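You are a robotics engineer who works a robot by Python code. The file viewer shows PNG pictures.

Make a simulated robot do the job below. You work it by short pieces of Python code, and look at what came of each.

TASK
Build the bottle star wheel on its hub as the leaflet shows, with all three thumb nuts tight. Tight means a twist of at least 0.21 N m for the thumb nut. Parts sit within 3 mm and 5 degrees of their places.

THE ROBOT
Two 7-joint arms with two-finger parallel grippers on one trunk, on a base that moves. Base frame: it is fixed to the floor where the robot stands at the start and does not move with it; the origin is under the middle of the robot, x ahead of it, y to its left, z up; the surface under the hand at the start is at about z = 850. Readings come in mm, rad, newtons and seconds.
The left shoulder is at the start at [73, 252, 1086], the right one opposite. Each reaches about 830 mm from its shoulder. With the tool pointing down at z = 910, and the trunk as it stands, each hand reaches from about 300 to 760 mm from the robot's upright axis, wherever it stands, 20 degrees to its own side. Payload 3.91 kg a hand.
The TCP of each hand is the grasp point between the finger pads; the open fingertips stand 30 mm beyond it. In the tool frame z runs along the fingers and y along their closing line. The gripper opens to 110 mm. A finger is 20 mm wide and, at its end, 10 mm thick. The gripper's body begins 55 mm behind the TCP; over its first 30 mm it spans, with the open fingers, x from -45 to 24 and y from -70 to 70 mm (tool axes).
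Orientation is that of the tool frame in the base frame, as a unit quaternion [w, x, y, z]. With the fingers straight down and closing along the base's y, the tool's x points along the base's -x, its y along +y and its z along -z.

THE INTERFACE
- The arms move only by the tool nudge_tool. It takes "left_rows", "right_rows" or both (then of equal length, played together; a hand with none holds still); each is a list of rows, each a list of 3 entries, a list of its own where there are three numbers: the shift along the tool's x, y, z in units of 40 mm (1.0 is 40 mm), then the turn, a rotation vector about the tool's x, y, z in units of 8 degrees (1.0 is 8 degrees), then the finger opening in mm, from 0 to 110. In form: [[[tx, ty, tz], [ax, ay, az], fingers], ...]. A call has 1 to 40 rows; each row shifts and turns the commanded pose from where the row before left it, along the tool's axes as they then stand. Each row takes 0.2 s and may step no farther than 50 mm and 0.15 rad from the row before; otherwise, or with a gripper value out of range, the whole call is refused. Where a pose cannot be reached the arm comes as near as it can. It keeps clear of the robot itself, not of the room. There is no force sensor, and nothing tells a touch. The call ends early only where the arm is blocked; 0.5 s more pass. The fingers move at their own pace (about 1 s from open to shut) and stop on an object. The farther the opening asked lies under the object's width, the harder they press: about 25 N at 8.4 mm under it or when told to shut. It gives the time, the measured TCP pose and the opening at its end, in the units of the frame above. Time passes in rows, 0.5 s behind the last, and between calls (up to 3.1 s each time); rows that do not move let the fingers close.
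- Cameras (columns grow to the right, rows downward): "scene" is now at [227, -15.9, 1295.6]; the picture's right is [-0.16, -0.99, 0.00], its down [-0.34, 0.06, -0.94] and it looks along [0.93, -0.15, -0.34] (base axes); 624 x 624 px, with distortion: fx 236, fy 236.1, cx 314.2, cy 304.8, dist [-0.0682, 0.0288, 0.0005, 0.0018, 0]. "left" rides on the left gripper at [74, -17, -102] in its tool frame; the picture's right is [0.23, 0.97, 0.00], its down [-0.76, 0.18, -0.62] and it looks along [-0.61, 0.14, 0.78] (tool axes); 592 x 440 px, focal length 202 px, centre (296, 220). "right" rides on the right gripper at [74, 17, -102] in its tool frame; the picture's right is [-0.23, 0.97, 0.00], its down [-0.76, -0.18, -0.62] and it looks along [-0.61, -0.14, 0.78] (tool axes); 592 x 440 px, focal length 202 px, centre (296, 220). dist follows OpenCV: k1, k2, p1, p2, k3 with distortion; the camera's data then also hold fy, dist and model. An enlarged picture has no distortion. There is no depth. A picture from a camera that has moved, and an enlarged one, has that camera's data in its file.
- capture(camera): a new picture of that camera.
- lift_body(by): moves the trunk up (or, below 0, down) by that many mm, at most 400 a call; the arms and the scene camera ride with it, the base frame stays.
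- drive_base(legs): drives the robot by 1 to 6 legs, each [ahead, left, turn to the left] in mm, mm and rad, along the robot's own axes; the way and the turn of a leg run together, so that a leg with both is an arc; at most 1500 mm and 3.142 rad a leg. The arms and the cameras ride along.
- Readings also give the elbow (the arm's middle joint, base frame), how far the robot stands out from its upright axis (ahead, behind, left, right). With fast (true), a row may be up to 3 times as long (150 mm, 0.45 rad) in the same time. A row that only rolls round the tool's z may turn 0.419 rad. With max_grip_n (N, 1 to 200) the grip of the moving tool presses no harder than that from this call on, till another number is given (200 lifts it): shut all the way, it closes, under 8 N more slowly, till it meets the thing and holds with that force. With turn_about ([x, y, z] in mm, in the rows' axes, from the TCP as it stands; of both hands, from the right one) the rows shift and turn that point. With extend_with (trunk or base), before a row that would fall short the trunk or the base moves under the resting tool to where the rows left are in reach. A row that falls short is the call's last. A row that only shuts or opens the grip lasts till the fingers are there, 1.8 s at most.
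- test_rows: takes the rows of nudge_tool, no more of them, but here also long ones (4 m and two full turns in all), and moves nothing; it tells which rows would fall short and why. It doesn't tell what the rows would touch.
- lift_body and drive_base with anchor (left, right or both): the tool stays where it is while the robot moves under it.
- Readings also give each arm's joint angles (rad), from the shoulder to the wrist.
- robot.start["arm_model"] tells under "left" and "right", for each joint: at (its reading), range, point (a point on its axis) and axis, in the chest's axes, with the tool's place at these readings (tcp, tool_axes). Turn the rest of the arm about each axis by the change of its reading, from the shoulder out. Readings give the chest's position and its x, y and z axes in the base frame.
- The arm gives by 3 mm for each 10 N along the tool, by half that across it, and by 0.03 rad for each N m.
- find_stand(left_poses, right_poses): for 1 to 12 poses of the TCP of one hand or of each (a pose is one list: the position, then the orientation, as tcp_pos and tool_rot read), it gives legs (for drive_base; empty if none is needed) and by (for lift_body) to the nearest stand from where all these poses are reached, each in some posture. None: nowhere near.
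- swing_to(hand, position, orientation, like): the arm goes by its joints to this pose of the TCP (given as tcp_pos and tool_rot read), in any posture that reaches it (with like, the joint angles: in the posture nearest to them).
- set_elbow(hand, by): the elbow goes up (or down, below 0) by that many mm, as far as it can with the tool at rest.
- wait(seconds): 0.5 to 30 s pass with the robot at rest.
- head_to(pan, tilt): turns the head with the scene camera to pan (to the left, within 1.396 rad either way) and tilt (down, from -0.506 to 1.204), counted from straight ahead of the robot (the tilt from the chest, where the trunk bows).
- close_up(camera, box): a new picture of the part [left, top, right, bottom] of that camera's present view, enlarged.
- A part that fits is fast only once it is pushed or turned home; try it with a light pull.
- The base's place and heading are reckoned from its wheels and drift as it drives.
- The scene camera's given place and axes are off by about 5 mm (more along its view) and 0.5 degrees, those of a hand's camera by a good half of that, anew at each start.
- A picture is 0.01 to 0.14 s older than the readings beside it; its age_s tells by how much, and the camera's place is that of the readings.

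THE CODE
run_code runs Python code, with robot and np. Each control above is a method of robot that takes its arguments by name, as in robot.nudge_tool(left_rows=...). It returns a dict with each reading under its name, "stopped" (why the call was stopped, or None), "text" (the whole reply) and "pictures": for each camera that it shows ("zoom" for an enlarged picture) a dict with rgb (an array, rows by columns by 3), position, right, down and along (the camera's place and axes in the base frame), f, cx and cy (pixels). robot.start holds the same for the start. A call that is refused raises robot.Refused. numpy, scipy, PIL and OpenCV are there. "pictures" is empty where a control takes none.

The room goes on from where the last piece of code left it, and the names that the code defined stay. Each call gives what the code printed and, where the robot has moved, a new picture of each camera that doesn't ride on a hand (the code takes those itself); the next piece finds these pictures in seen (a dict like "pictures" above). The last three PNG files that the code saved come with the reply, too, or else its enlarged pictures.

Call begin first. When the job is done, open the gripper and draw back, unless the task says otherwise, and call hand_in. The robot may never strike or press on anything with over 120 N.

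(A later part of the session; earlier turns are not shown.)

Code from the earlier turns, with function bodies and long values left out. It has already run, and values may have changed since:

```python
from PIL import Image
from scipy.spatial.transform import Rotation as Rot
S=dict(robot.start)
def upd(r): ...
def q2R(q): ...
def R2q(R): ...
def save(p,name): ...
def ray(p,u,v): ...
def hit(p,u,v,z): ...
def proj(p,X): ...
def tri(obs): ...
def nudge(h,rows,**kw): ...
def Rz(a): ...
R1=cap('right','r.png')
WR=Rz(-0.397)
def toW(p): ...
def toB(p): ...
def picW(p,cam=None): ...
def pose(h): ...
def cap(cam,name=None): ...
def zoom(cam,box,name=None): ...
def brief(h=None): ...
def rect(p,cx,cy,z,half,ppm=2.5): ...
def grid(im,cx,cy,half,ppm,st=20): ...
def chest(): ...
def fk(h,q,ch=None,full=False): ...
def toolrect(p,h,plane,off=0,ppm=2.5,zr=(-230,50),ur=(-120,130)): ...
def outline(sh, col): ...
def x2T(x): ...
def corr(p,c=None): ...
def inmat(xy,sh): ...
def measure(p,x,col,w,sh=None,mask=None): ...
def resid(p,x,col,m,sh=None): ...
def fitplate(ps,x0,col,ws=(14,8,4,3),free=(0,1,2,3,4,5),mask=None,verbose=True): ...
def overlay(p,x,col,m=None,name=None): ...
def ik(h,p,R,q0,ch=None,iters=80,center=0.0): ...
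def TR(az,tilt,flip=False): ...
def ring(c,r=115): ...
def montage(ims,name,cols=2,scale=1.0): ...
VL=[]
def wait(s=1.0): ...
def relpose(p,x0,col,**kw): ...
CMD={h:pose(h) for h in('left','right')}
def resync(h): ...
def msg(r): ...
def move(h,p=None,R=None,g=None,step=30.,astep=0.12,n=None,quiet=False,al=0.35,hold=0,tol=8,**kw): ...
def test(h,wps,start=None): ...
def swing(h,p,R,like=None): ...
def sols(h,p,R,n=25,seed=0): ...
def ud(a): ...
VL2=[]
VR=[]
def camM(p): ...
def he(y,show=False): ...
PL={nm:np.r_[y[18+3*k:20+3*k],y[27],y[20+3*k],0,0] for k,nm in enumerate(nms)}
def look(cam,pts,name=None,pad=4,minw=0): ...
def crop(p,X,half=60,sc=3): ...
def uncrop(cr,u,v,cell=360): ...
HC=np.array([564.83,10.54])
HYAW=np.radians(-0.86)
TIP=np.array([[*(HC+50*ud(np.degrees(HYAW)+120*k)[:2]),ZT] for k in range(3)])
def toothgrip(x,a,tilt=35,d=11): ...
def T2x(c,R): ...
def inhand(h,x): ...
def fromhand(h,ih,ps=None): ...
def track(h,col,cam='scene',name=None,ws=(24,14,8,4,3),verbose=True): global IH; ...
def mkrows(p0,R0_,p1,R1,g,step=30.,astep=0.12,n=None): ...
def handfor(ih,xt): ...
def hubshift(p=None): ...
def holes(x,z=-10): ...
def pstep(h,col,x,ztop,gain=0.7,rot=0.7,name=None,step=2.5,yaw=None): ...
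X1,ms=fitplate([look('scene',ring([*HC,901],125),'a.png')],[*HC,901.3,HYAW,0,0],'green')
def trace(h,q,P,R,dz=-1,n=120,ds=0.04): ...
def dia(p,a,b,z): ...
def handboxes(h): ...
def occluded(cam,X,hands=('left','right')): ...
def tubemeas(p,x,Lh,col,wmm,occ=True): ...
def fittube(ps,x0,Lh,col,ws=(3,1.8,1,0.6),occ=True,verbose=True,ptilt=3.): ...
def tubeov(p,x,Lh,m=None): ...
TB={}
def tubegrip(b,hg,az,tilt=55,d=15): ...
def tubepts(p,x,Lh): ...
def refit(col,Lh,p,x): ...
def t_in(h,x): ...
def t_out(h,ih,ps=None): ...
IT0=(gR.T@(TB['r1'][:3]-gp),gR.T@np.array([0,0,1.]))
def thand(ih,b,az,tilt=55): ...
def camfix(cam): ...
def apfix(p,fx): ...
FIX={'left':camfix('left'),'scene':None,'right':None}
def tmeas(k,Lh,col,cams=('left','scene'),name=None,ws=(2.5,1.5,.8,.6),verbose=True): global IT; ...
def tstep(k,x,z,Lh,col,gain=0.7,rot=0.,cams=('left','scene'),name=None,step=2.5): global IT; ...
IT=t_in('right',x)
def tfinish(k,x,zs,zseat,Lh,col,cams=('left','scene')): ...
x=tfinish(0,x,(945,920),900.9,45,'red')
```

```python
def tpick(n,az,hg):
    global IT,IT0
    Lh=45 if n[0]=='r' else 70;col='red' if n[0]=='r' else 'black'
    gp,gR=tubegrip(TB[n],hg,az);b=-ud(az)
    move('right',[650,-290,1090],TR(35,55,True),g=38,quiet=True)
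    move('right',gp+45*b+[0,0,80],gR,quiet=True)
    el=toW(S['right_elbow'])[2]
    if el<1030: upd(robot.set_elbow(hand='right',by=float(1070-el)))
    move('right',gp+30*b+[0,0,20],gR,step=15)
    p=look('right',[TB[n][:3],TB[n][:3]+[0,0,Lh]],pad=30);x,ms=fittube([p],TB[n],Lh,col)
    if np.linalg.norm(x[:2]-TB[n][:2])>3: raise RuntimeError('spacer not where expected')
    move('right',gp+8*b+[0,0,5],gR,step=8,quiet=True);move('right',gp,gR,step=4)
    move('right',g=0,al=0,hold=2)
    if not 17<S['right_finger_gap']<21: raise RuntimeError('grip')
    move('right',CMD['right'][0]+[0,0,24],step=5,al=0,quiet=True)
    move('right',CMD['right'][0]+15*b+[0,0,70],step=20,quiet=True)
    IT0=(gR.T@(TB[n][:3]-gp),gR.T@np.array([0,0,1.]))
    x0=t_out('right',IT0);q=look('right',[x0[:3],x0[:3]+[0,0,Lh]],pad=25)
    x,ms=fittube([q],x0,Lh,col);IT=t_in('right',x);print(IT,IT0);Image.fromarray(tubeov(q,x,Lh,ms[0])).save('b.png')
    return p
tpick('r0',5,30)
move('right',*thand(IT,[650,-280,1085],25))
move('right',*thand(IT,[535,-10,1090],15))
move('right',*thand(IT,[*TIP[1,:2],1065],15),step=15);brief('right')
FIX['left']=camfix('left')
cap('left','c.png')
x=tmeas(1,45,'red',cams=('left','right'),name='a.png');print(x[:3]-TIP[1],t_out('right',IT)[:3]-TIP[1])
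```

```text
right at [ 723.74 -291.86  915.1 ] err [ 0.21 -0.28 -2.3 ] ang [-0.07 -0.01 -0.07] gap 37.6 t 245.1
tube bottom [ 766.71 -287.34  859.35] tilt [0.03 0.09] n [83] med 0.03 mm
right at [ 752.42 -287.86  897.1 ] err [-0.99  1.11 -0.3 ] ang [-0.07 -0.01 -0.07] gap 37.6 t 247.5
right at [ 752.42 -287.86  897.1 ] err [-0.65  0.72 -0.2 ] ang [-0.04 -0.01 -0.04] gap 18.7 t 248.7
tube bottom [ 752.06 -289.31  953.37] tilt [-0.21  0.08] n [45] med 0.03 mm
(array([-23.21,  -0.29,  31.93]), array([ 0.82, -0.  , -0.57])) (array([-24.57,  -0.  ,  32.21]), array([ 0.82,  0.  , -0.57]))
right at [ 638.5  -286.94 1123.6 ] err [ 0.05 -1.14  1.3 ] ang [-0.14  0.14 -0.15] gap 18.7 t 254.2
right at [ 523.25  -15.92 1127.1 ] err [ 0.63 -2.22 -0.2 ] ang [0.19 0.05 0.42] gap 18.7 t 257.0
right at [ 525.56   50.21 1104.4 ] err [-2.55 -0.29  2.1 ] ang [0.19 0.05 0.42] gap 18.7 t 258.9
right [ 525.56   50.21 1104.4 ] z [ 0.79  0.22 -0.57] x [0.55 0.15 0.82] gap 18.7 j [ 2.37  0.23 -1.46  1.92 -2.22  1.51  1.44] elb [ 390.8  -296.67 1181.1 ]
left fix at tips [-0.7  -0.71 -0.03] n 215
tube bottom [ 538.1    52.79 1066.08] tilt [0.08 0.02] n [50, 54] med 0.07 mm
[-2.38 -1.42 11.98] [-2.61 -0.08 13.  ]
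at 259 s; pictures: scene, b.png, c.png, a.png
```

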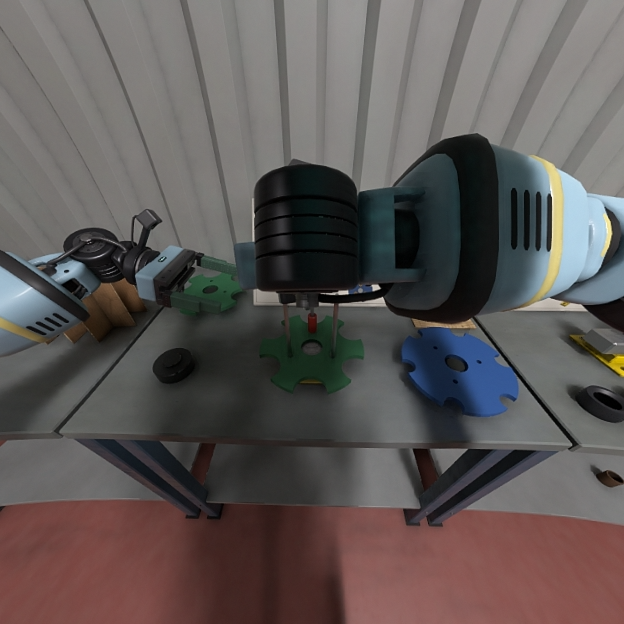

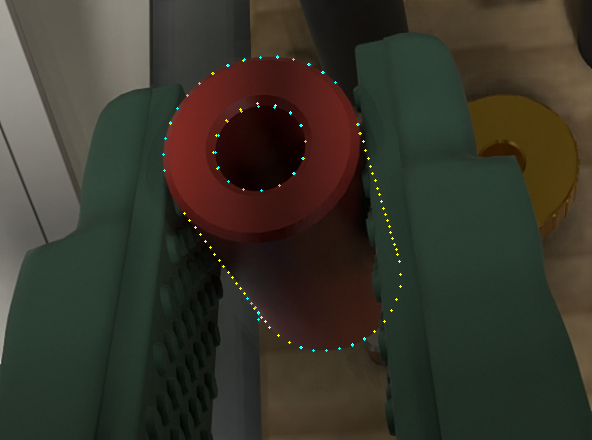

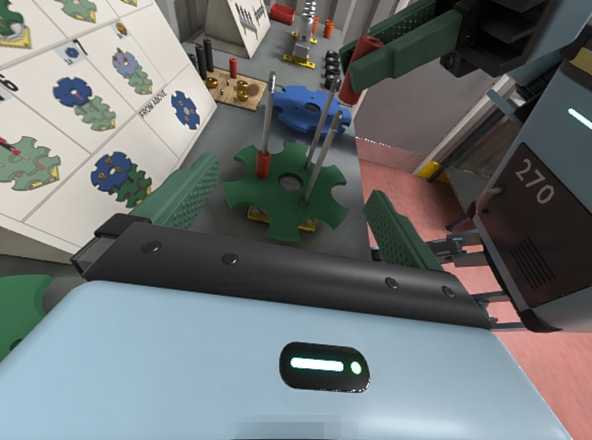

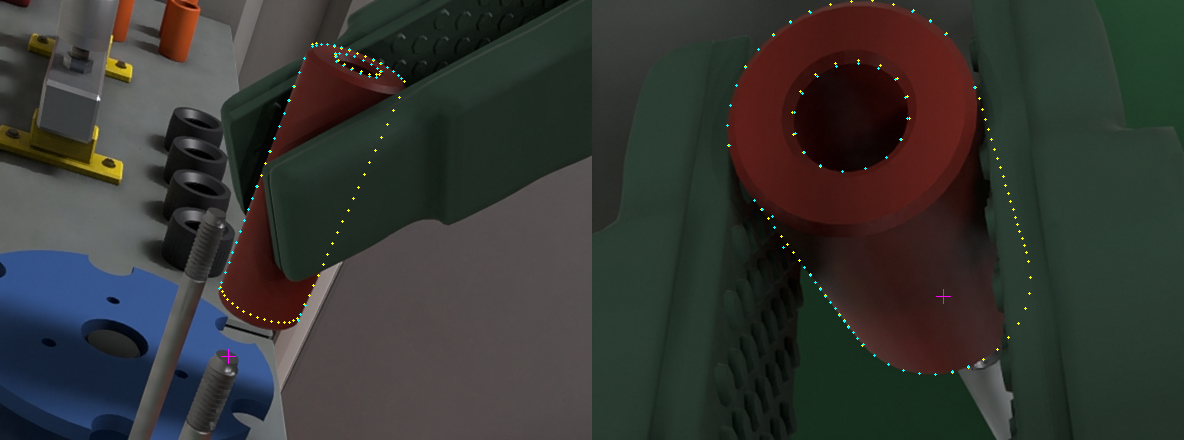

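```python
def tubepts(p,x,Lh):
    r,rb,c=9.95,4.65,0.8
    b=x[:3];R=Rot.from_rotvec([x[3],x[4],0]).as_matrix();o=R.T@(p['position']-b)
    d=np.hypot(o[0],o[1]);a0=np.arctan2(o[1],o[0]);da=np.arccos(min(0.99,r/d));P=[];N=[];T=[]
    for s in(-1,1):
        a=a0+s*da;n=np.array([np.cos(a),np.sin(a),0])
        for z in np.linspace(2,Lh-2,20): P.append(r*n+[0,0,z]);N.append(n);T.append([0,0,1])
    for a in np.linspace(-1.3,1.3,16):
        n=np.array([np.cos(a0+a),np.sin(a0+a),0]);t=[-n[1],n[0],0]
        P.append(r*n+[0,0,c] if o[2]>d*np.cos(a)-r else (r-c)*n);N.append(n-[0,0,1]);T.append(t)
        P.append(-r*n+[0,0,Lh-c] if o[2]-Lh>d*np.cos(a)+r else -(r-c)*n+[0,0,Lh]);N.append(-n+[0,0,1]);T.append(t)
    for a in np.arange(16)*np.pi/8:
        n=np.array([np.cos(a),np.sin(a),0]);P.append(rb*n+[0,0,Lh-0.6]);N.append(-n);T.append([-n[1],n[0],0])
    return np.array(P)@R.T+b,np.array(N)@R.T,np.array(T,float)@R.T
for cs in(('left',),('right',),('left','right')):
    x=tmeas(1,45,'red',cams=cs,name='a.png');print(x[:3]-TIP[1])
IT=t_in('right',x)
cs=('left','right')
x=tstep(1,x,1059,45,'red',rot=0.5,cams=cs)
for i in range(5):
    x=tstep(1,x,1056.5,45,'red',cams=cs,name='a.png')
    if np.linalg.norm(x[:2]-TIP[1,:2])<0.8: break
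```

```text
tube bottom [ 538.41   54.21 1066.27] tilt [ 0.3  -0.03] n [63] med 0.05 mm
[-2.08  0.   12.17]
tube bottom [ 538.46   53.09 1065.72] tilt [ 0.12 -0.01] n [53] med 0.03 mm
[-2.02 -1.12 11.62]
tube bottom [ 538.13   52.82 1066.01] tilt [-0.13  0.21] n [60, 54] med 0.08 mm
[-2.35 -1.39 11.91]
off [0.03 2.4 ] z 1060.1 tilt [ 1.2  -1.01] slip [ 1.1  -2.05 -0.28] hand err [-0.7  0.6  1.4]
off [0.17 0.36] z 1055.8 tilt [ 0.86 -0.  ] slip [ 1.17 -2.01 -0.06] hand err [-0.72  0.3   0.78]
at 261 s; pictures: scene, a.png
```

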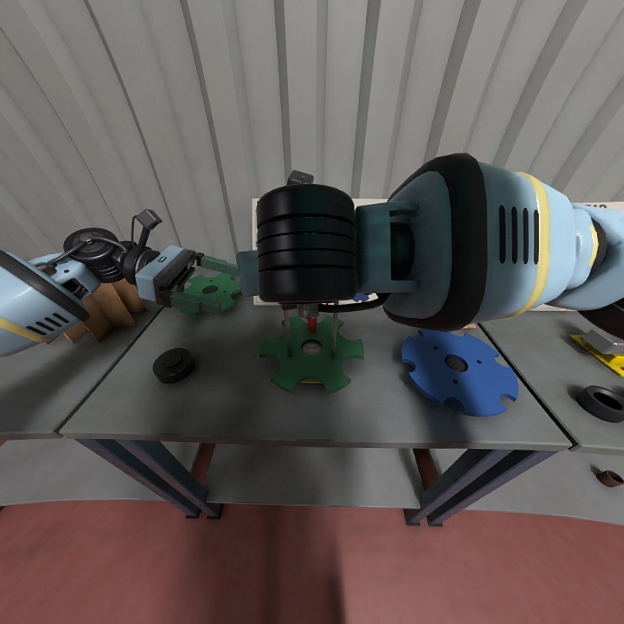

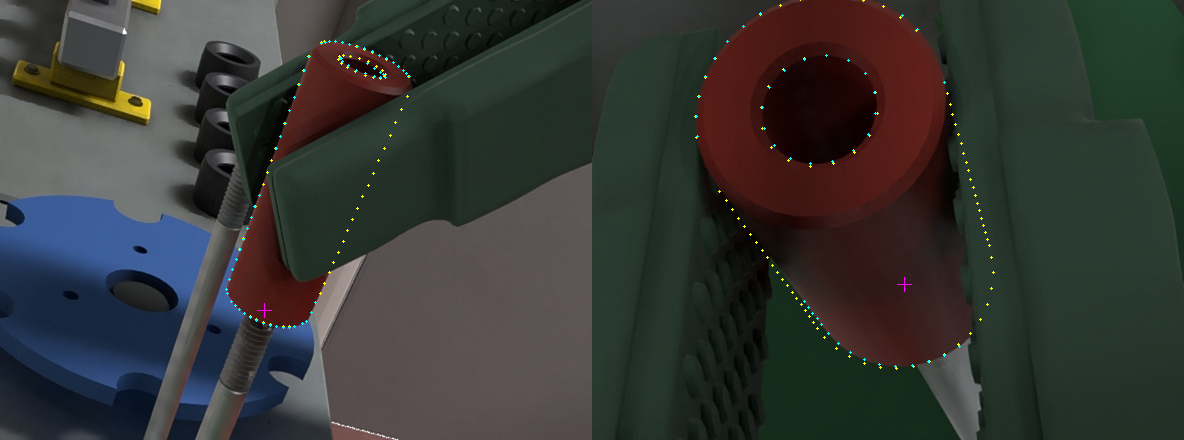

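```python
for cs in(('left',),('right',)):
    x=tmeas(1,45,'red',cams=cs);print(x[:3]-TIP[1])
fx=camfix('right');FIX['right']=fx
x=tmeas(1,45,'red',cams=('right',));print(x[:3]-TIP[1]);FIX['right']=None
cap('right','a.png');
```

```text
tube bottom [ 540.81   55.26 1055.93] tilt [ 1.62 -0.28] n [64] med 0.07 mm
[0.33 1.05 1.83]
tube bottom [ 541.     54.15 1055.29] tilt [0.1  0.04] n [42] med 0.03 mm
[ 0.52 -0.06  1.19]
right fix at tips [-0.64  0.29  0.37] n 66
tube bottom [ 540.45   54.49 1055.63] tilt [ 0.11 -0.01] n [42] med 0.03 mm
[-0.03  0.28  1.53]
at 261 s; pictures: a.png
```

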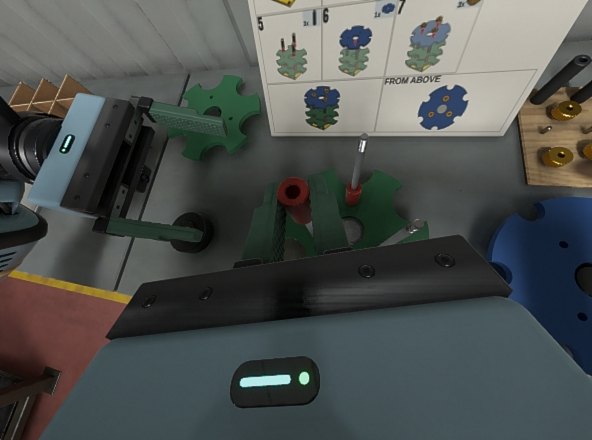

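```python
cs=('right',)
x=tmeas(1,45,'red',cams=cs);IT=t_in('right',x)
x=tstep(1,x,1050,45,'red',gain=0.2,cams=cs)
x=tstep(1,x,1042,45,'red',gain=0.3,cams=cs)
xl=tmeas(1,45,'red',cams=('left',),name='b.png')
if abs(x[2]-1042)<3 and np.linalg.norm(t_in('right',x)[0]-IT[0])<2:
    for z in (1020,995,970):
        x=tstep(1,x,z,45,'red',gain=0.4,step=5,cams=cs,name='a.png')
        if abs(x[2]-z)>4: break
cap('left','c.png');
```

```text
tube bottom [ 541.     54.16 1055.28] tilt [0.1  0.04] n [42] med 0.03 mm
off [ 0.85 -2.39] z 1050.1 tilt [ 0.13 -0.21] slip [-0.01  2.35 -0.44] hand err [-0.71  0.25  0.57]
off [-0.16 -0.07] z 1043.7 tilt [ 0.26 -0.01] slip [-0.25  1.15 -1.53] hand err [0.   1.03 1.84]
tube bottom [ 540.19   55.42 1043.05] tilt [ 1.5  -0.29] n [62] med 0.05 mm
off [ 0.42 -0.26] z 1018.3 tilt [0.19 0.02] slip [-1.29  1.16 -1.83] hand err [1.33 1.04 0.79]
off [-0.35 -1.35] z 997.5 tilt [ 0.56 -0.96] slip [-0.65  1.43 -2.11] hand err [0.45 0.07 2.56]
off [ 0.19 -2.09] z 967.7 tilt [ 0.48 -0.95] slip [ 0.6   2.89 -3.13] hand err [ 0.63  0.31 -1.37]
at 268 s; pictures: scene, b.png, a.png, c.png
```

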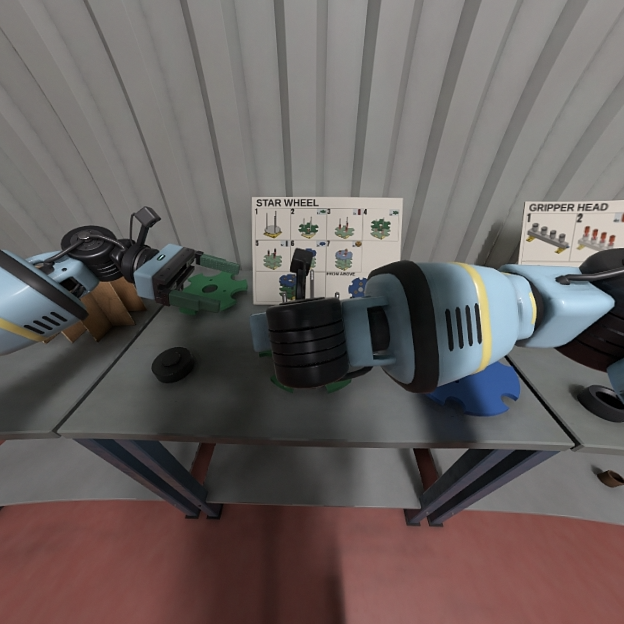

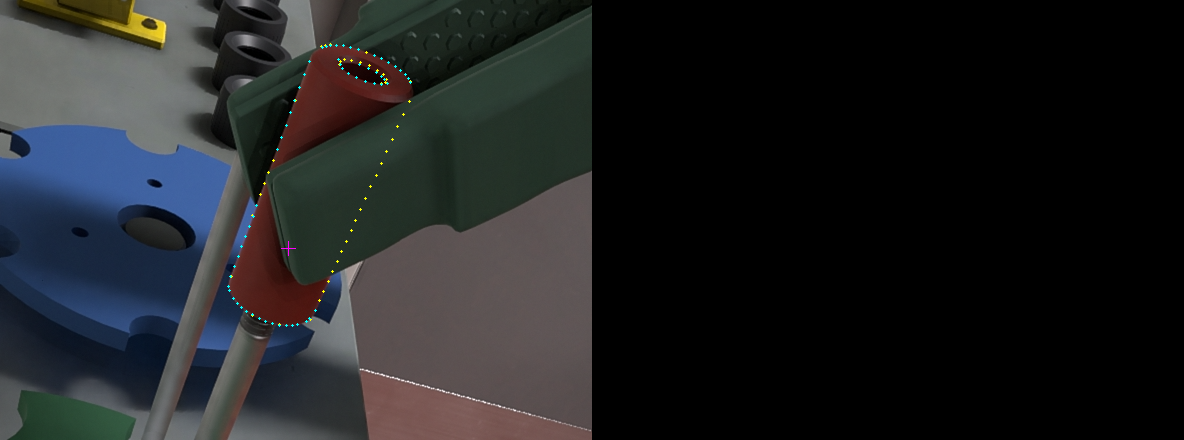

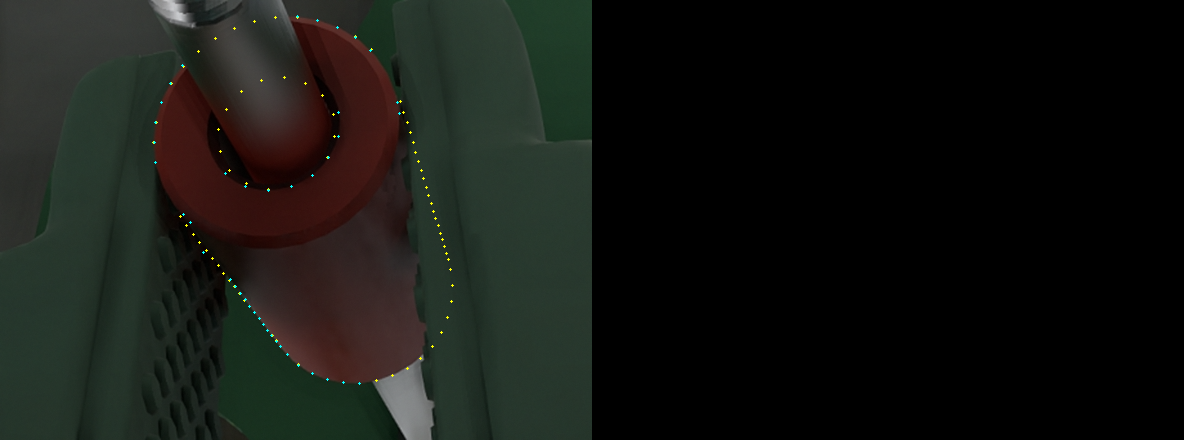

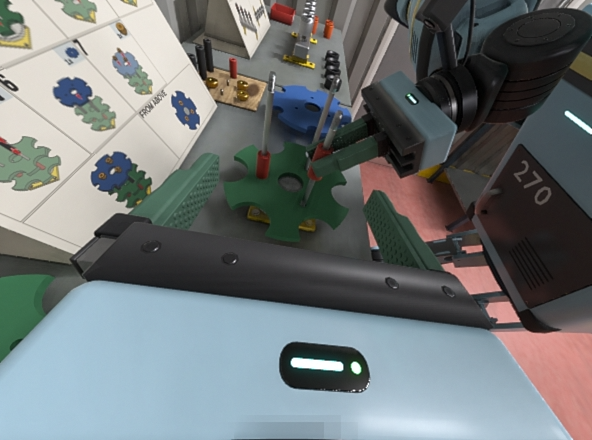

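```python
for p in VR+[cap('right')]: print(p['R'].T@(p['position']-p['tcp']),end=' ')
print()
xl=tmeas(1,45,'red',cams=('left',),name='b.png');print(xl[:3]-TIP[1])
q=corr(zoom('right',[240,160,350,260],'a.png'))
print(CMD['right'][0],pose('right')[0],np.degrees(Rot.from_matrix(pose('right')[1]@CMD['right'][1].T).as_rotvec()))
```

```text
[  75.34   16.2  -104.54] [  73.65   17.09 -103.18] [  74.15   16.11 -103.28] [  71.47   17.01 -103.67] [  74.16   16.33 -103.51] [  72.91   17.24 -103.44] [  73.73   19.02 -103.86] 
tube bottom [540.71  55.01 966.06] tilt [ 0.23 -0.03] n [44] med 0.03 mm
[  0.23   0.8  -88.04]
[ 528.45   51.05 1004.67] [ 529.09   51.37 1003.3 ] [-0.12  0.19  0.06]
at 268 s; pictures: b.png, a.png
```

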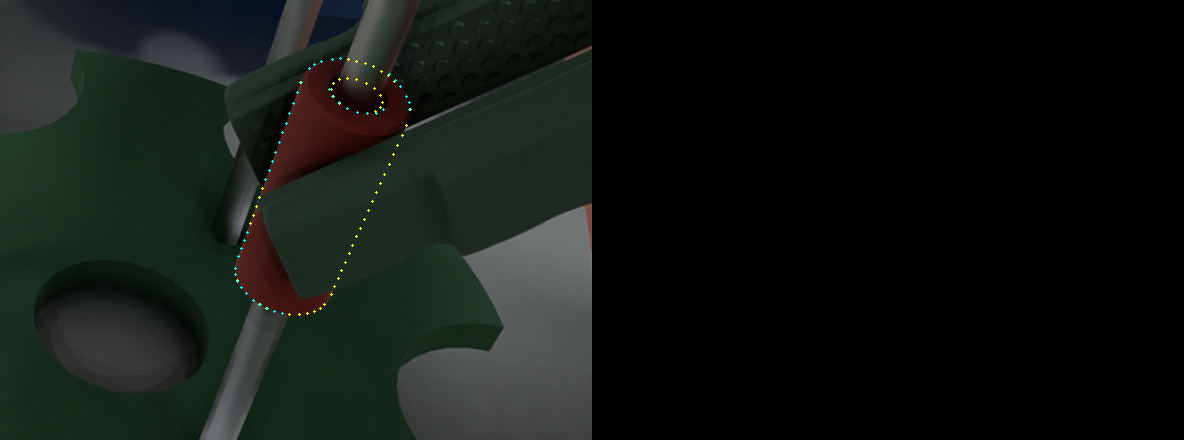

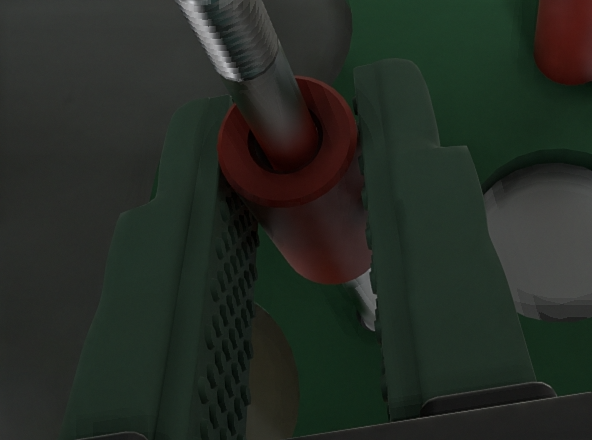

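```python
NOM={'right':np.mean([p['R'].T@(p['position']-p['tcp']) for p in VR+[R1] if 'R' in p],0),'left':np.mean([p['R'].T@(p['position']-p['tcp']) for p in VL+VL2],0)};print(NOM)
def picW(p,cam=None):
    q=dict(p); q['position']=toW(p['position'])
    for k in('right','down','along'): q[k]=WR.T@np.array(p[k])
    q['cam']=cam
    if cam in('left','right'):
        q['tcp'],q['R']=pose(cam);q['rawpos']=q['position'];q['position']=q['tcp']+q['R']@NOM[cam]
    return q
x=tmeas(1,45,'red',cams=('right',));IT=t_in('right',x);print(IT)
x=tmeas(1,45,'red',cams=('left',))
x=tfinish(1,x,(945,920),900.9,45,'red',cams=('left',));brief('right')
```

```text
{'right': array([  73.62,   16.66, -103.6 ]), 'left': array([  73.59,  -16.89, -103.2 ])}
tube bottom [540.22  54.49 967.53] tilt [ 0.56 -1.07] n [37] med 0.05 mm
(array([-22.68,   0.02,  29.98]), array([ 0.81,  0.  , -0.59]))
tube bottom [542.78  65.47 972.35] tilt [ 9.86 -1.56] n [30] med 0.07 mm
off [-0.38 -0.01] z 941.5 tilt [ 0.16 -0.26] slip [-1.34 -1.03  2.17] hand err [0.64 4.27 2.19]
off [-0.36  0.16] z 920.3 tilt [ 0.12 -0.27] slip [-1.   -0.94  1.56] hand err [0.74 4.61 1.89]
off [-0.19  0.36] z 906.5 tilt [ 0.08 -0.33] slip [-0.64 -1.18  2.18] hand err [0.14 4.4  2.52]
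off [-0.23  0.27] z 901.2 tilt [ 0.06 -0.2 ] slip [-1.42 -1.02  1.54] hand err [0.91 4.84 2.79]
right at [474.55  30.67 973.4 ] err [-1.72 -0.39  0.22] ang [ 0.02 -0.04 -0.04] gap 36.0 t 276.8
right at [ 474.25   31.63 1110.3 ] err [-1.41  0.71  0.3 ] ang [0.07 0.1  0.02] gap 36.0 t 278.8
right [ 474.25   31.63 1110.3 ] z [ 0.79  0.22 -0.57] x [0.55 0.14 0.82] gap 36.0 j [ 2.37  0.27 -1.38  2.1  -2.18  1.65  1.52] elb [ 390.98 -308.74 1178.8 ]
at 279 s; pictures: scene, a.png
```

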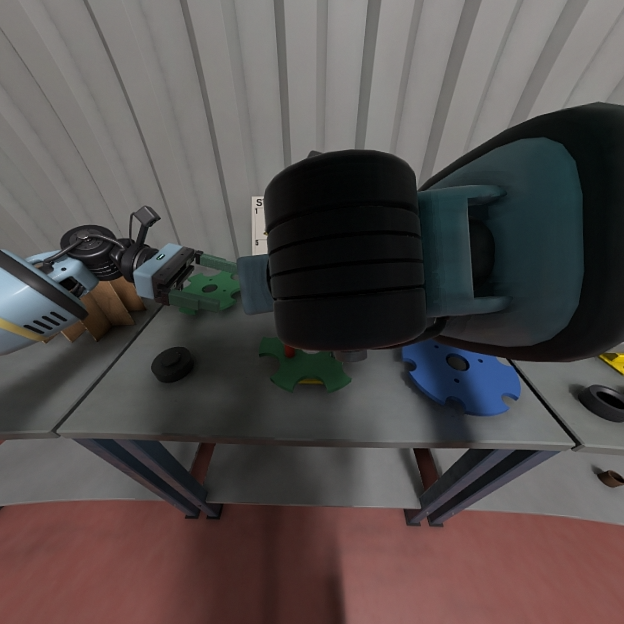

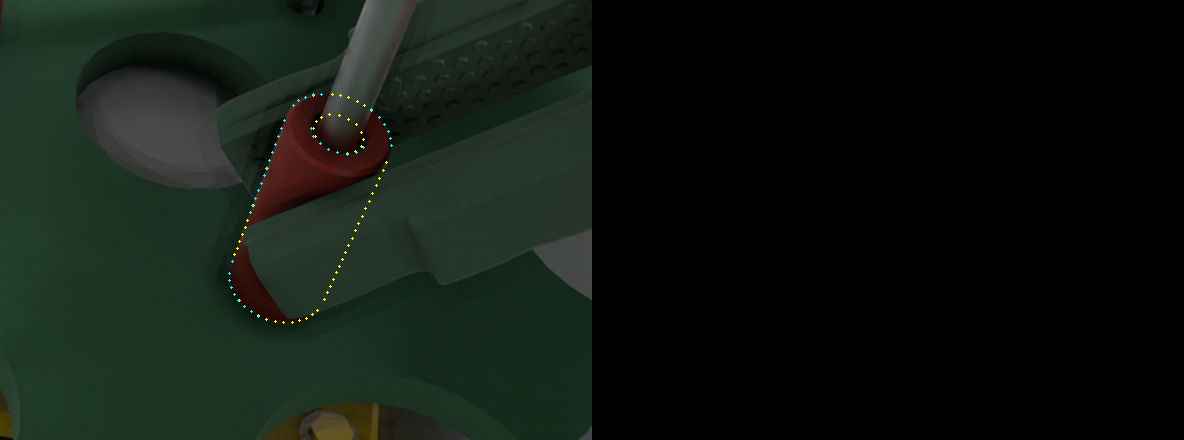

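```python
def tstep(k,x,z,Lh,col,gain=0.7,rot=0.,cams=('left','scene'),name=None,step=2.5):
    P,R=CMD['right'];rv=np.clip(-rot*np.r_[x[3:],0],-0.015,0.015);dR=Rot.from_rotvec(rv).as_matrix()
    d=np.r_[np.clip((TIP[k,:2]-x[:2])*gain,-2,2),z-x[2]]
    move('right',x[:3]+d+dR@(P-x[:3]),dR@R,al=0,step=step,quiet=True)
    x=tmeas(k,Lh,col,cams,name,verbose=False)
    ih=t_in('right',x)
    print('off',x[:2]-TIP[k,:2],'z %.1f'%x[2],'tilt',np.degrees(x[3:]),'slip',ih[0]-IT[0],'hand err',pose('right')[0]-CMD['right'][0])
    return x
def tslide(k,zseat,Lh,col):
    """slide the held spacer down its rod, by the hand's own readings, and let go"""
    z=t_out('right',IT,CMD['right'])[2]
    for zt in [q for q in np.arange(1025,zseat+12,-25)]+[zseat+5,zseat-0.5]:
        P,R=CMD['right'];e=pose('right')[0]-P
        move('right',P+np.r_[np.clip(0.4*e[:2],-1,1),zt-z],al=0,step=5,quiet=True);z=zt
        e=pose('right')[0]-CMD['right'][0];print('z',zt,'hand err',e)
        if e[2]>5: raise RuntimeError('spacer does not follow')
    x=tmeas(k,Lh,col,('left','scene') if k!=1 else ('left','right'),'a.png')
    move('right',g=36,al=0,hold=1,quiet=True)
    P,R=CMD['right'];move('right',P-65*R[:,2],step=12,quiet=True)
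    P,R=CMD['right'];move('right',[P[0],P[1],1110],step=25)
move('right',[520,-130,1120],TR(25,55,True))
tpick('r2',0,30)
move('right',*thand(IT,[640,-300,1085],30))
move('right',*thand(IT,[535,-90,1090],50))
move('right',*thand(IT,[*TIP[2,:2],1065],50),step=15);brief('right')
FIX['left']=camfix('left')
x=tmeas(2,45,'red',name='a.png');print(x[:3]-TIP[2],t_out('right',IT)[:3]-TIP[2])
```

```text
right at [ 518.68 -130.72 1120.7 ] err [-1.32 -0.72  0.7 ] ang [0.01 0.26 0.  ] gap 36.0 t 280.8
right at [ 720.28 -398.71  917.  ] err [-1.45 -0.92 -0.4 ] ang [-0.29 -0.28 -0.33] gap 38.1 t 286.8
tube bottom [ 763.49 -397.29  857.77] tilt [-0.05  0.07] n [88] med 0.04 mm
right at [ 751.11 -397.5   896.  ] err [-0.62  0.29 -1.4 ] ang [-0.09 -0.03  0.21] gap 38.1 t 289.3
right at [ 751.11 -397.5   896.  ] err [-0.41  0.19 -0.91] ang [-0.06 -0.02  0.13] gap 19.0 t 290.3
tube bottom [ 748.42 -398.1   955.54] tilt [-0.    0.05] n [49] med 0.02 mm
(array([-23.77,  -0.44,  31.89]), array([ 0.82,  0.  , -0.57])) (array([-24.57,  -0.  ,  32.21]), array([ 0.82,  0.  , -0.57]))
right at [ 630.06 -305.33 1123.8 ] err [0.77 1.22 1.05] ang [ 0.11  0.04 -0.18] gap 19.0 t 295.9
right at [ 525.71  -99.9  1126.4 ] err [-1.46 -0.08 -1.35] ang [ 0.29 -0.09 -0.  ] gap 19.0 t 298.4
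right at [ 531.49  -43.59 1104.2 ] err [ 0.13 -1.39  1.45] ang [ 0.22 -0.08  0.13] gap 19.0 t 300.2
right [ 531.49  -43.59 1104.2 ] z [ 0.53  0.63 -0.57] x [0.36 0.44 0.82] gap 19.0 j [ 2.17  0.7  -1.25  2.03 -1.83  1.02  0.56] elb [ 345.75 -445.78 1112.  ]
left fix at tips [-1.12 -0.21 -0.51] n 207
tube bottom [ 540.13  -33.06 1066.96] tilt [ 0.25 -0.4 ] n [65, 52] med 0.07 mm
[ 0.95 -0.68 12.86] [ 0.16 -1.23 12.4 ]
at 300 s; pictures: scene, b.png, a.png
```

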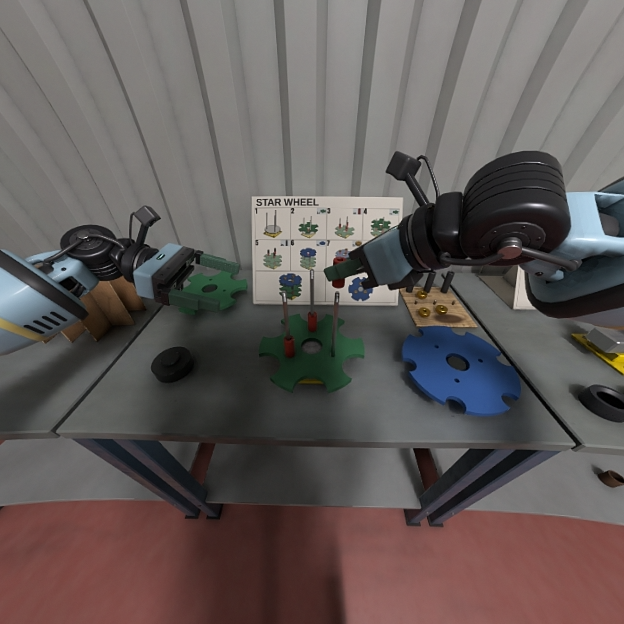

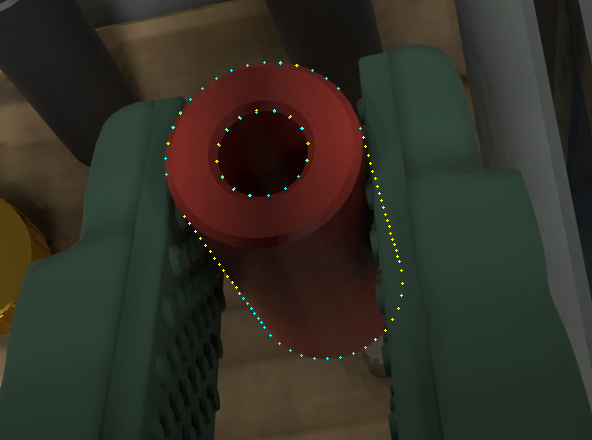

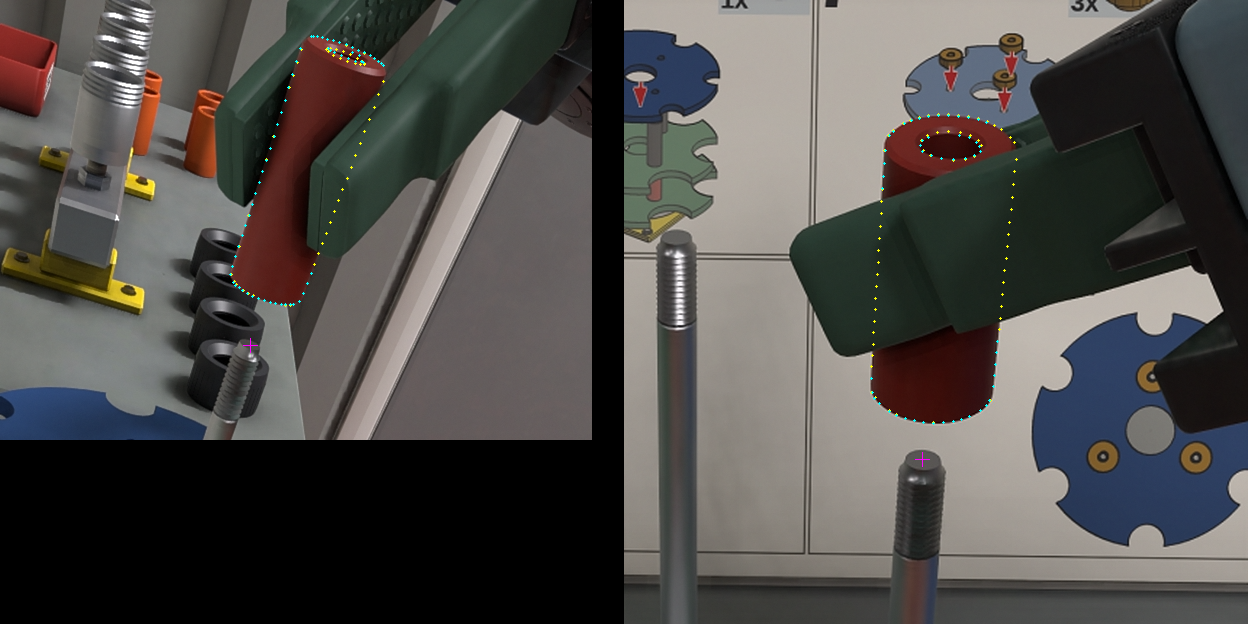

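```python
def tthread(k,x,Lh,col,cams=('left','scene')):
    x=tstep(k,x,1059.5,Lh,col,cams=cams)
    for i in range(6):
        x=tstep(k,x,1056.7,Lh,col,cams=cams)
        if np.linalg.norm(x[:2]-TIP[k,:2])<0.9: break
    else: raise RuntimeError('not centred')
    for z in (1050.5,1043):
        x=tstep(k,x,z,Lh,col,gain=0.25,cams=cams,name='b.png')
        if x[2]-z>2.8 or np.linalg.norm(t_in('right',x)[0]-IT[0])>3: raise RuntimeError('check threading')
    return x
x=tthread(2,x,45,'red');tslide(2,900.9,45,'red')
move('right',[470,-200,1120],TR(45,45,True))
look('scene',ring([*HC,930],110),'c.png');
```

```text
off [0.03 1.34] z 1058.6 tilt [ 0.25 -0.37] slip [ 0.24 -0.29  0.52] hand err [0.48 0.57 0.61]
off [ 0.33 -0.24] z 1057.4 tilt [ 0.24 -0.43] slip [ 0.75 -0.38 -0.51] hand err [1.23 0.29 0.32]
off [0.95 0.38] z 1051.2 tilt [ 0.2 -0.6] slip [1.41 0.39 1.2 ] hand err [ 0.22 -0.01  1.43]
off [0.61 0.35] z 1042.2 tilt [ 0.24 -0.43] slip [ 0.57 -0.59 -0.26] hand err [1.93 0.7  0.5 ]
z 1025.0 hand err [ 0.02 -0.49 -0.63]
z 1000.0 hand err [-0.64  1.27 -0.83]
z 975.0 hand err [ 0.96 -1.16 -0.83]
z 950.0 hand err [0.51 0.25 1.27]
z 925.0 hand err [-0.1   0.85  0.37]
z 905.9 hand err [-0.24 -0.87  0.57]
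z 900.4 hand err [-0.24 -0.56 -0.33]
tube bottom [540.02 -32.35 901.49] tilt [ 0.09 -0.02] n [54, 37] med 0.04 mm
right at [ 496.86  -84.35 1109.  ] err [-0.53 -0.35 -1.  ] ang [0.08 0.06 0.05] gap 35.8 t 320.9
right at [ 470.72 -199.95 1121.4 ] err [0.72 0.05 1.4 ] ang [-0.15  0.12  0.19] gap 35.8 t 322.6
at 323 s; pictures: scene, b.png, a.png, c.png
```

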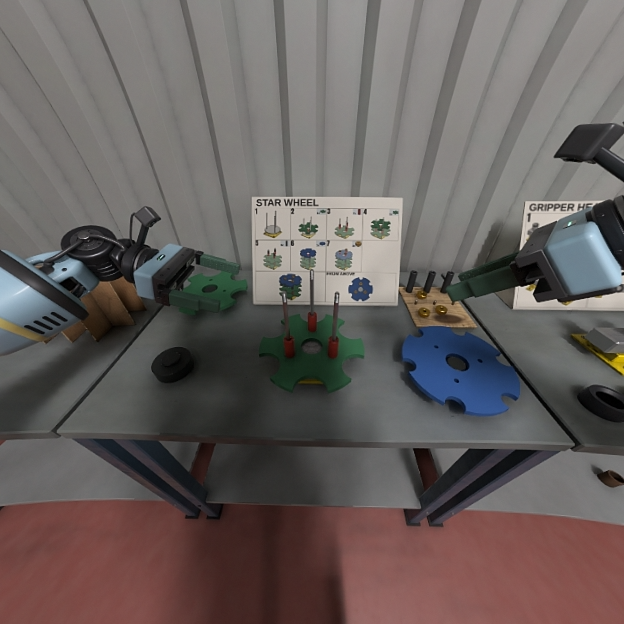

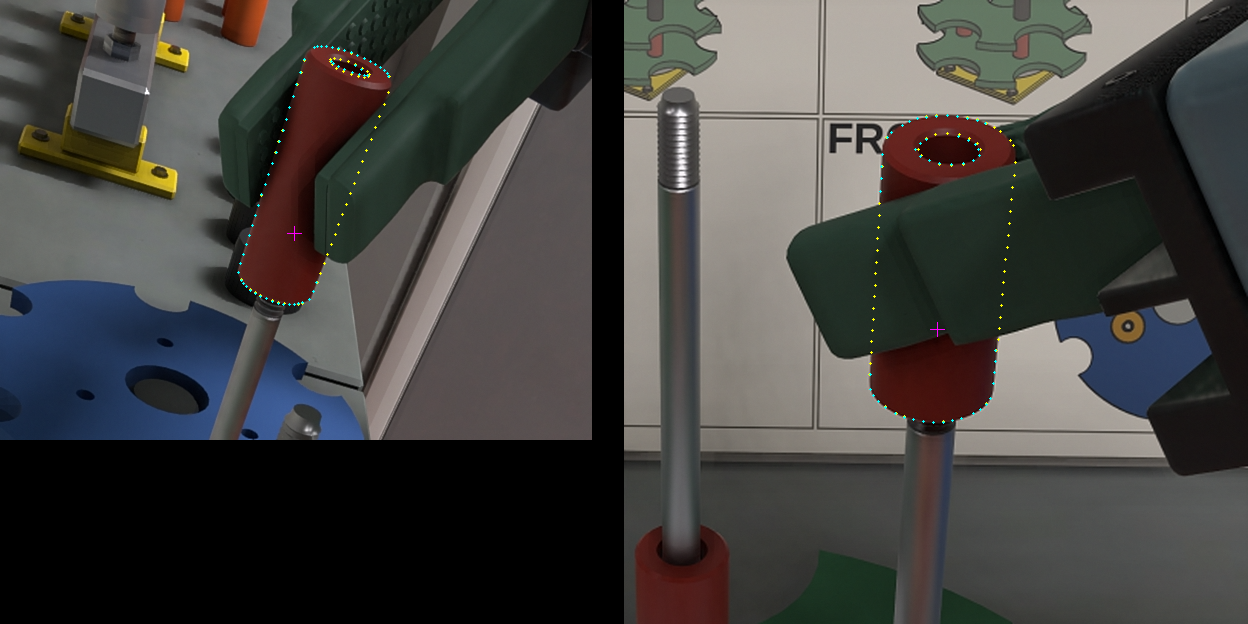

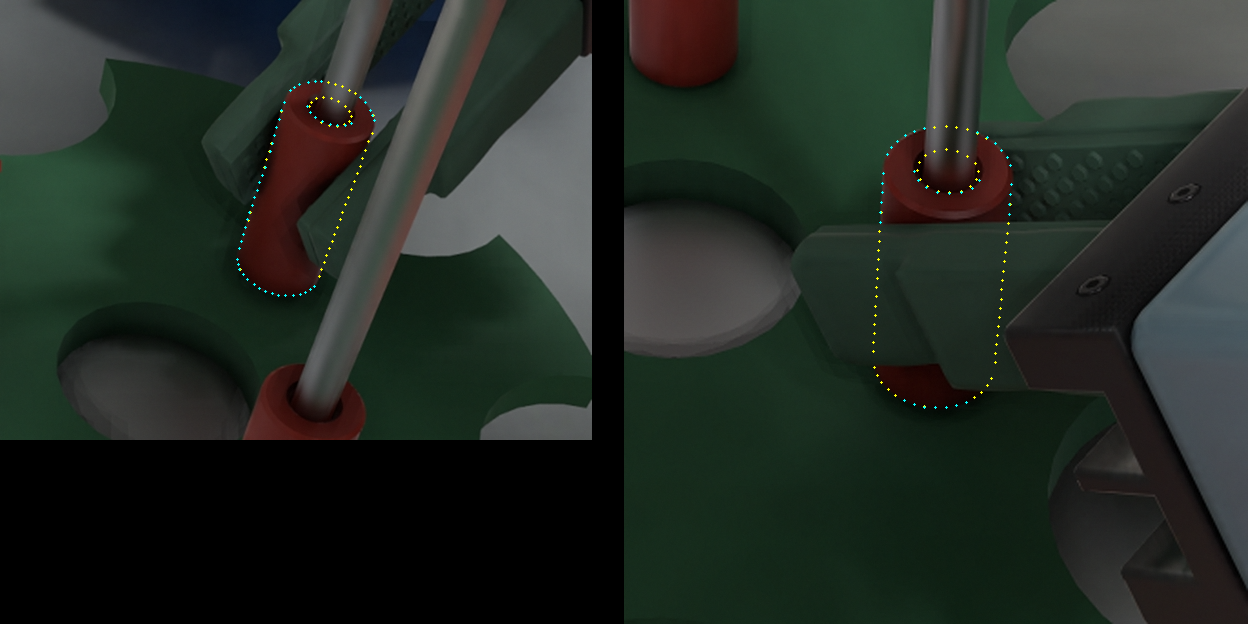

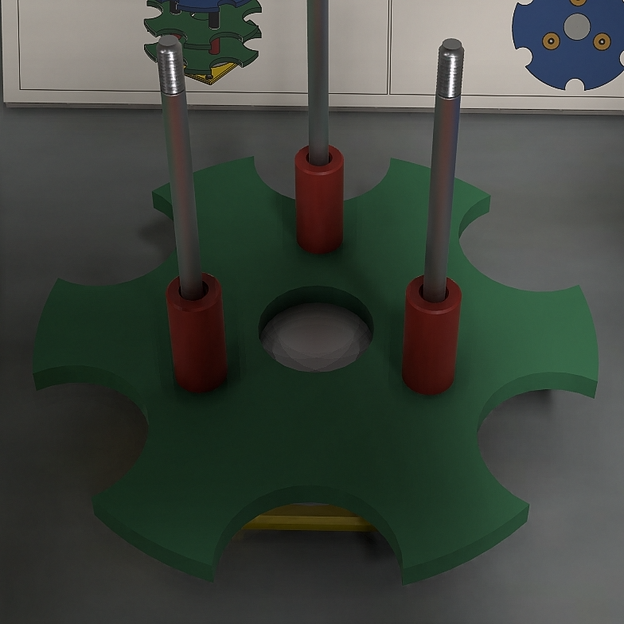

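```python
move('left',[560,280,1080],TR(-50,50,True),g=68)
gp,gR=toothgrip(PL['g2'],150)
move('left',gp-60*gR[:,2]+[0,0,60],gR);brief('left')
el=toW(S['left_elbow'])[2]
if el<1040: upd(robot.set_elbow(hand='left',by=float(1075-el)))
move('left',gp-45*gR[:,2],gR,step=20);brief('left')
x,ms=fitplate([look('left',ring(PL['g2']))],PL['g2'],'green');cap('left','a.png');
```

```text
left at [ 559.2   278.26 1080.5 ] err [-0.8  -1.74  0.5 ] ang [-0.09  0.12 -0.18] gap 68.2 t 324.7
left at [ 673.3   348.54 1003.  ] err [ 1.11 -0.33  1.37] ang [ 0.07  0.41 -0.15] gap 68.2 t 326.7
left [ 673.3   348.54 1003.  ] z [ 0.55 -0.14 -0.82] x [ 0.8  -0.2   0.57] gap 68.2 j [ 2.2   0.94 -1.5   1.47 -1.71  1.14  0.32] elb [ 293.32  505.86 1110.9 ]
left at [681.91 347.92 928.6 ] err [ 1.36  1.11 -0.74] ang [ 0.2   0.05 -0.12] gap 68.2 t 328.3
left [681.91 347.92 928.6 ] z [ 0.56 -0.14 -0.82] x [ 0.8  -0.2   0.57] gap 68.2 j [ 2.13  0.93 -1.61  1.46 -1.75  0.97  0.35] elb [ 296.1   501.82 1091.5 ]
plate c [800.84 317.21 889.08] yaw 16.17 tilt -0.03 -0.12 n [175] med 0.10
at 328 s; pictures: scene, a.png
```

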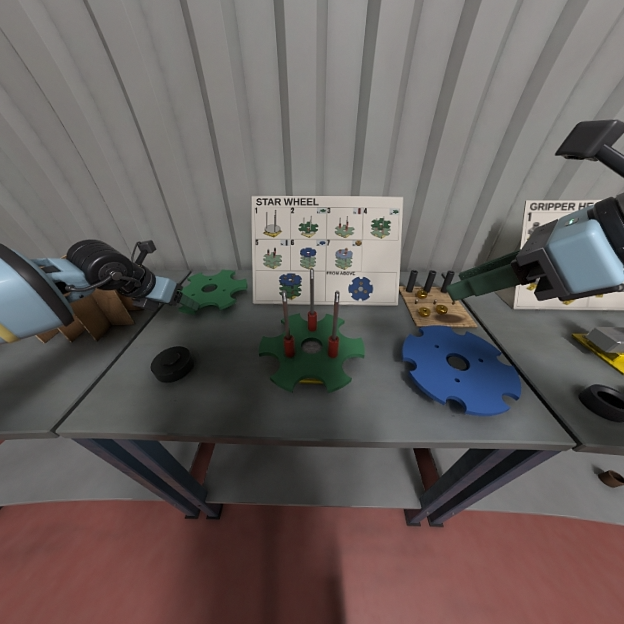

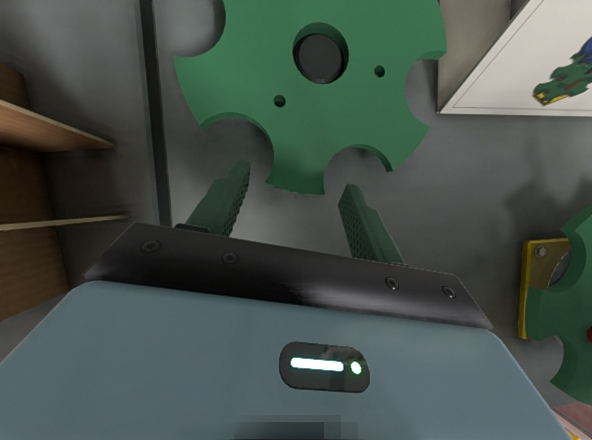

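```python
p=corr(cap('left'));print('leaflet corner',hit(p,437,113,849))
move('left',gp-15*gR[:,2],gR,step=10);move('left',gp,gR,step=5)
move('left',g=0,al=0,hold=2)
x,ms=fitplate([look('left',ring(PL['g2']))],PL['g2'],'green');IH=inhand('left',x)
for dz in (6,8,10):
    move('left',CMD['left'][0]+[0,0,dz],al=0,step=2.5);x,p=track('left','green',cam='left',name='a.png')
```

```text
leaflet corner [773.77 180.48 849.  ]
left at [697.65 340.64 905.4 ] err [ 0.4  -2.04  0.64] ang [ 0.1   0.05 -0.15] gap 68.2 t 329.4
left at [705.79 340.37 892.2 ] err [ 0.18 -0.26 -0.28] ang [ 0.1   0.05 -0.15] gap 68.2 t 330.9
left at [705.7  340.33 892.2 ] err [ 0.03 -0.21 -0.18] ang [ 0.2   0.15 -0.18] gap 49.8 t 332.1
plate c [800.13 316.08 888.48] yaw 15.79 tilt 0.05 -0.07 n [168] med 0.12
left at [705.3  340.49 896.8 ] err [-0.37 -0.04 -1.58] ang [ 0.3   0.63 -0.26] gap 49.8 t 333.0
plate c [799.97 316.25 892.38] yaw 15.96 tilt 0.07 0.35 n [166] med 0.13
   in-hand change [ 0.29 -0.21  0.03] [ 0.09  0.08 -0.25] gap 49.8
left at [704.89 341.73 904.  ] err [-0.78  1.19 -2.38] ang [-0.03 -0.23 -0.14] gap 49.8 t 334.7
plate c [799.61 317.19 901.24] yaw 15.85 tilt -0.30 -0.54 n [166] med 0.12
   in-hand change [ 0.11  0.47 -0.04] [-0.15  0.04  0.17] gap 49.8
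left at [705.03 341.14 915.6 ] err [-0.64  0.6  -0.78] ang [-0.03 -0.23 -0.14] gap 49.8 t 336.1
plate c [799.43 316.93 912.49] yaw 15.90 tilt -0.22 -0.31 n [166] med 0.15
   in-hand change [-0.52 -0.24  0.06] [ 0.04 -0.24 -0.03] gap 49.8
at 336 s; pictures: scene, a.png
```

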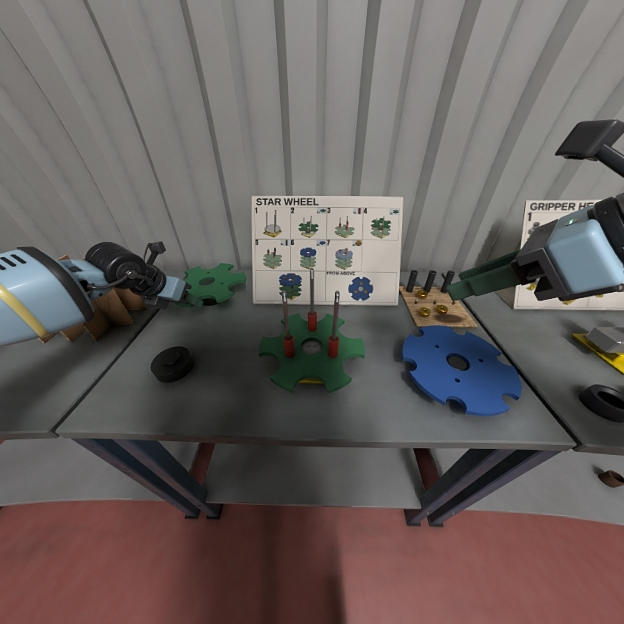

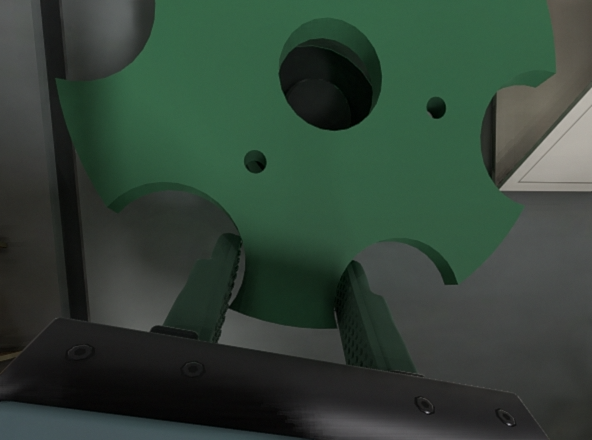

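```python
move('left',*handfor(IH,[770,325,990,np.radians(16),0,0]),step=14)
move('left',*handfor(IH,[590,290,1090,HYAW,0,0]),step=16,astep=0.03);x,p=track('left','green',cam='left')
move('right',[470,-270,1130],TR(45,45,True))
XR=fitplate([look('scene',ring(X1,125))],X1,'green',ws=(6,4,3))[0]
move('left',*handfor(IH,[*HC,1086,HYAW,0,0]),step=16);x,p=track('left','green')
move('left',*handfor(IH,[*HC,1072,HYAW,0,0]),step=5);x,p=track('left','green',name='a.png')
```

```text
left at [675.39 348.99 993.4 ] err [-0.19 -0.04 -0.3 ] ang [-0.18  0.1   0.07] gap 49.8 t 338.1
left at [ 507.42  341.78 1090.6 ] err [ 0.81  1.4  -3.1 ] ang [0.12 0.02 0.21] gap 49.8 t 341.5
plate c [ 590.94  291.67 1086.8 ] yaw -0.62 tilt 0.05 0.01 n [160] med 0.19
   in-hand change [ 0.    0.06 -0.05] [-0.03  0.05 -0.05] gap 49.8
right at [ 469.18 -270.75 1130.8 ] err [-0.82 -0.75  0.8 ] ang [-0.03  0.07 -0.28] gap 35.8 t 342.6
plate c [564.32  10.56 900.75] yaw -0.68 tilt -0.02 -0.00 n [207] med 0.10
left at [ 480.89   59.25 1089.7 ] err [-0.63 -1.75 -0.05] ang [-0.09 -0.27 -0.18] gap 49.8 t 347.0
plate c [ 563.89    9.56 1086.39] yaw -1.00 tilt 0.11 -0.20 n [183] med 0.12
   in-hand change [-0.58 -0.8  -0.36] [ 0.14 -0.16  0.04] gap 49.8
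left at [ 480.99   60.05 1076.8 ] err [-0.74  0.01  1.29] ang [-0.   -0.2  -0.17] gap 49.8 t 348.0
plate c [ 564.19   10.57 1072.89] yaw -1.06 tilt 0.03 -0.23 n [180] med 0.15
   in-hand change [-0.34 -0.34  0.59] [0.02 0.02 0.05] gap 49.8
at 348 s; pictures: scene, a.png
```

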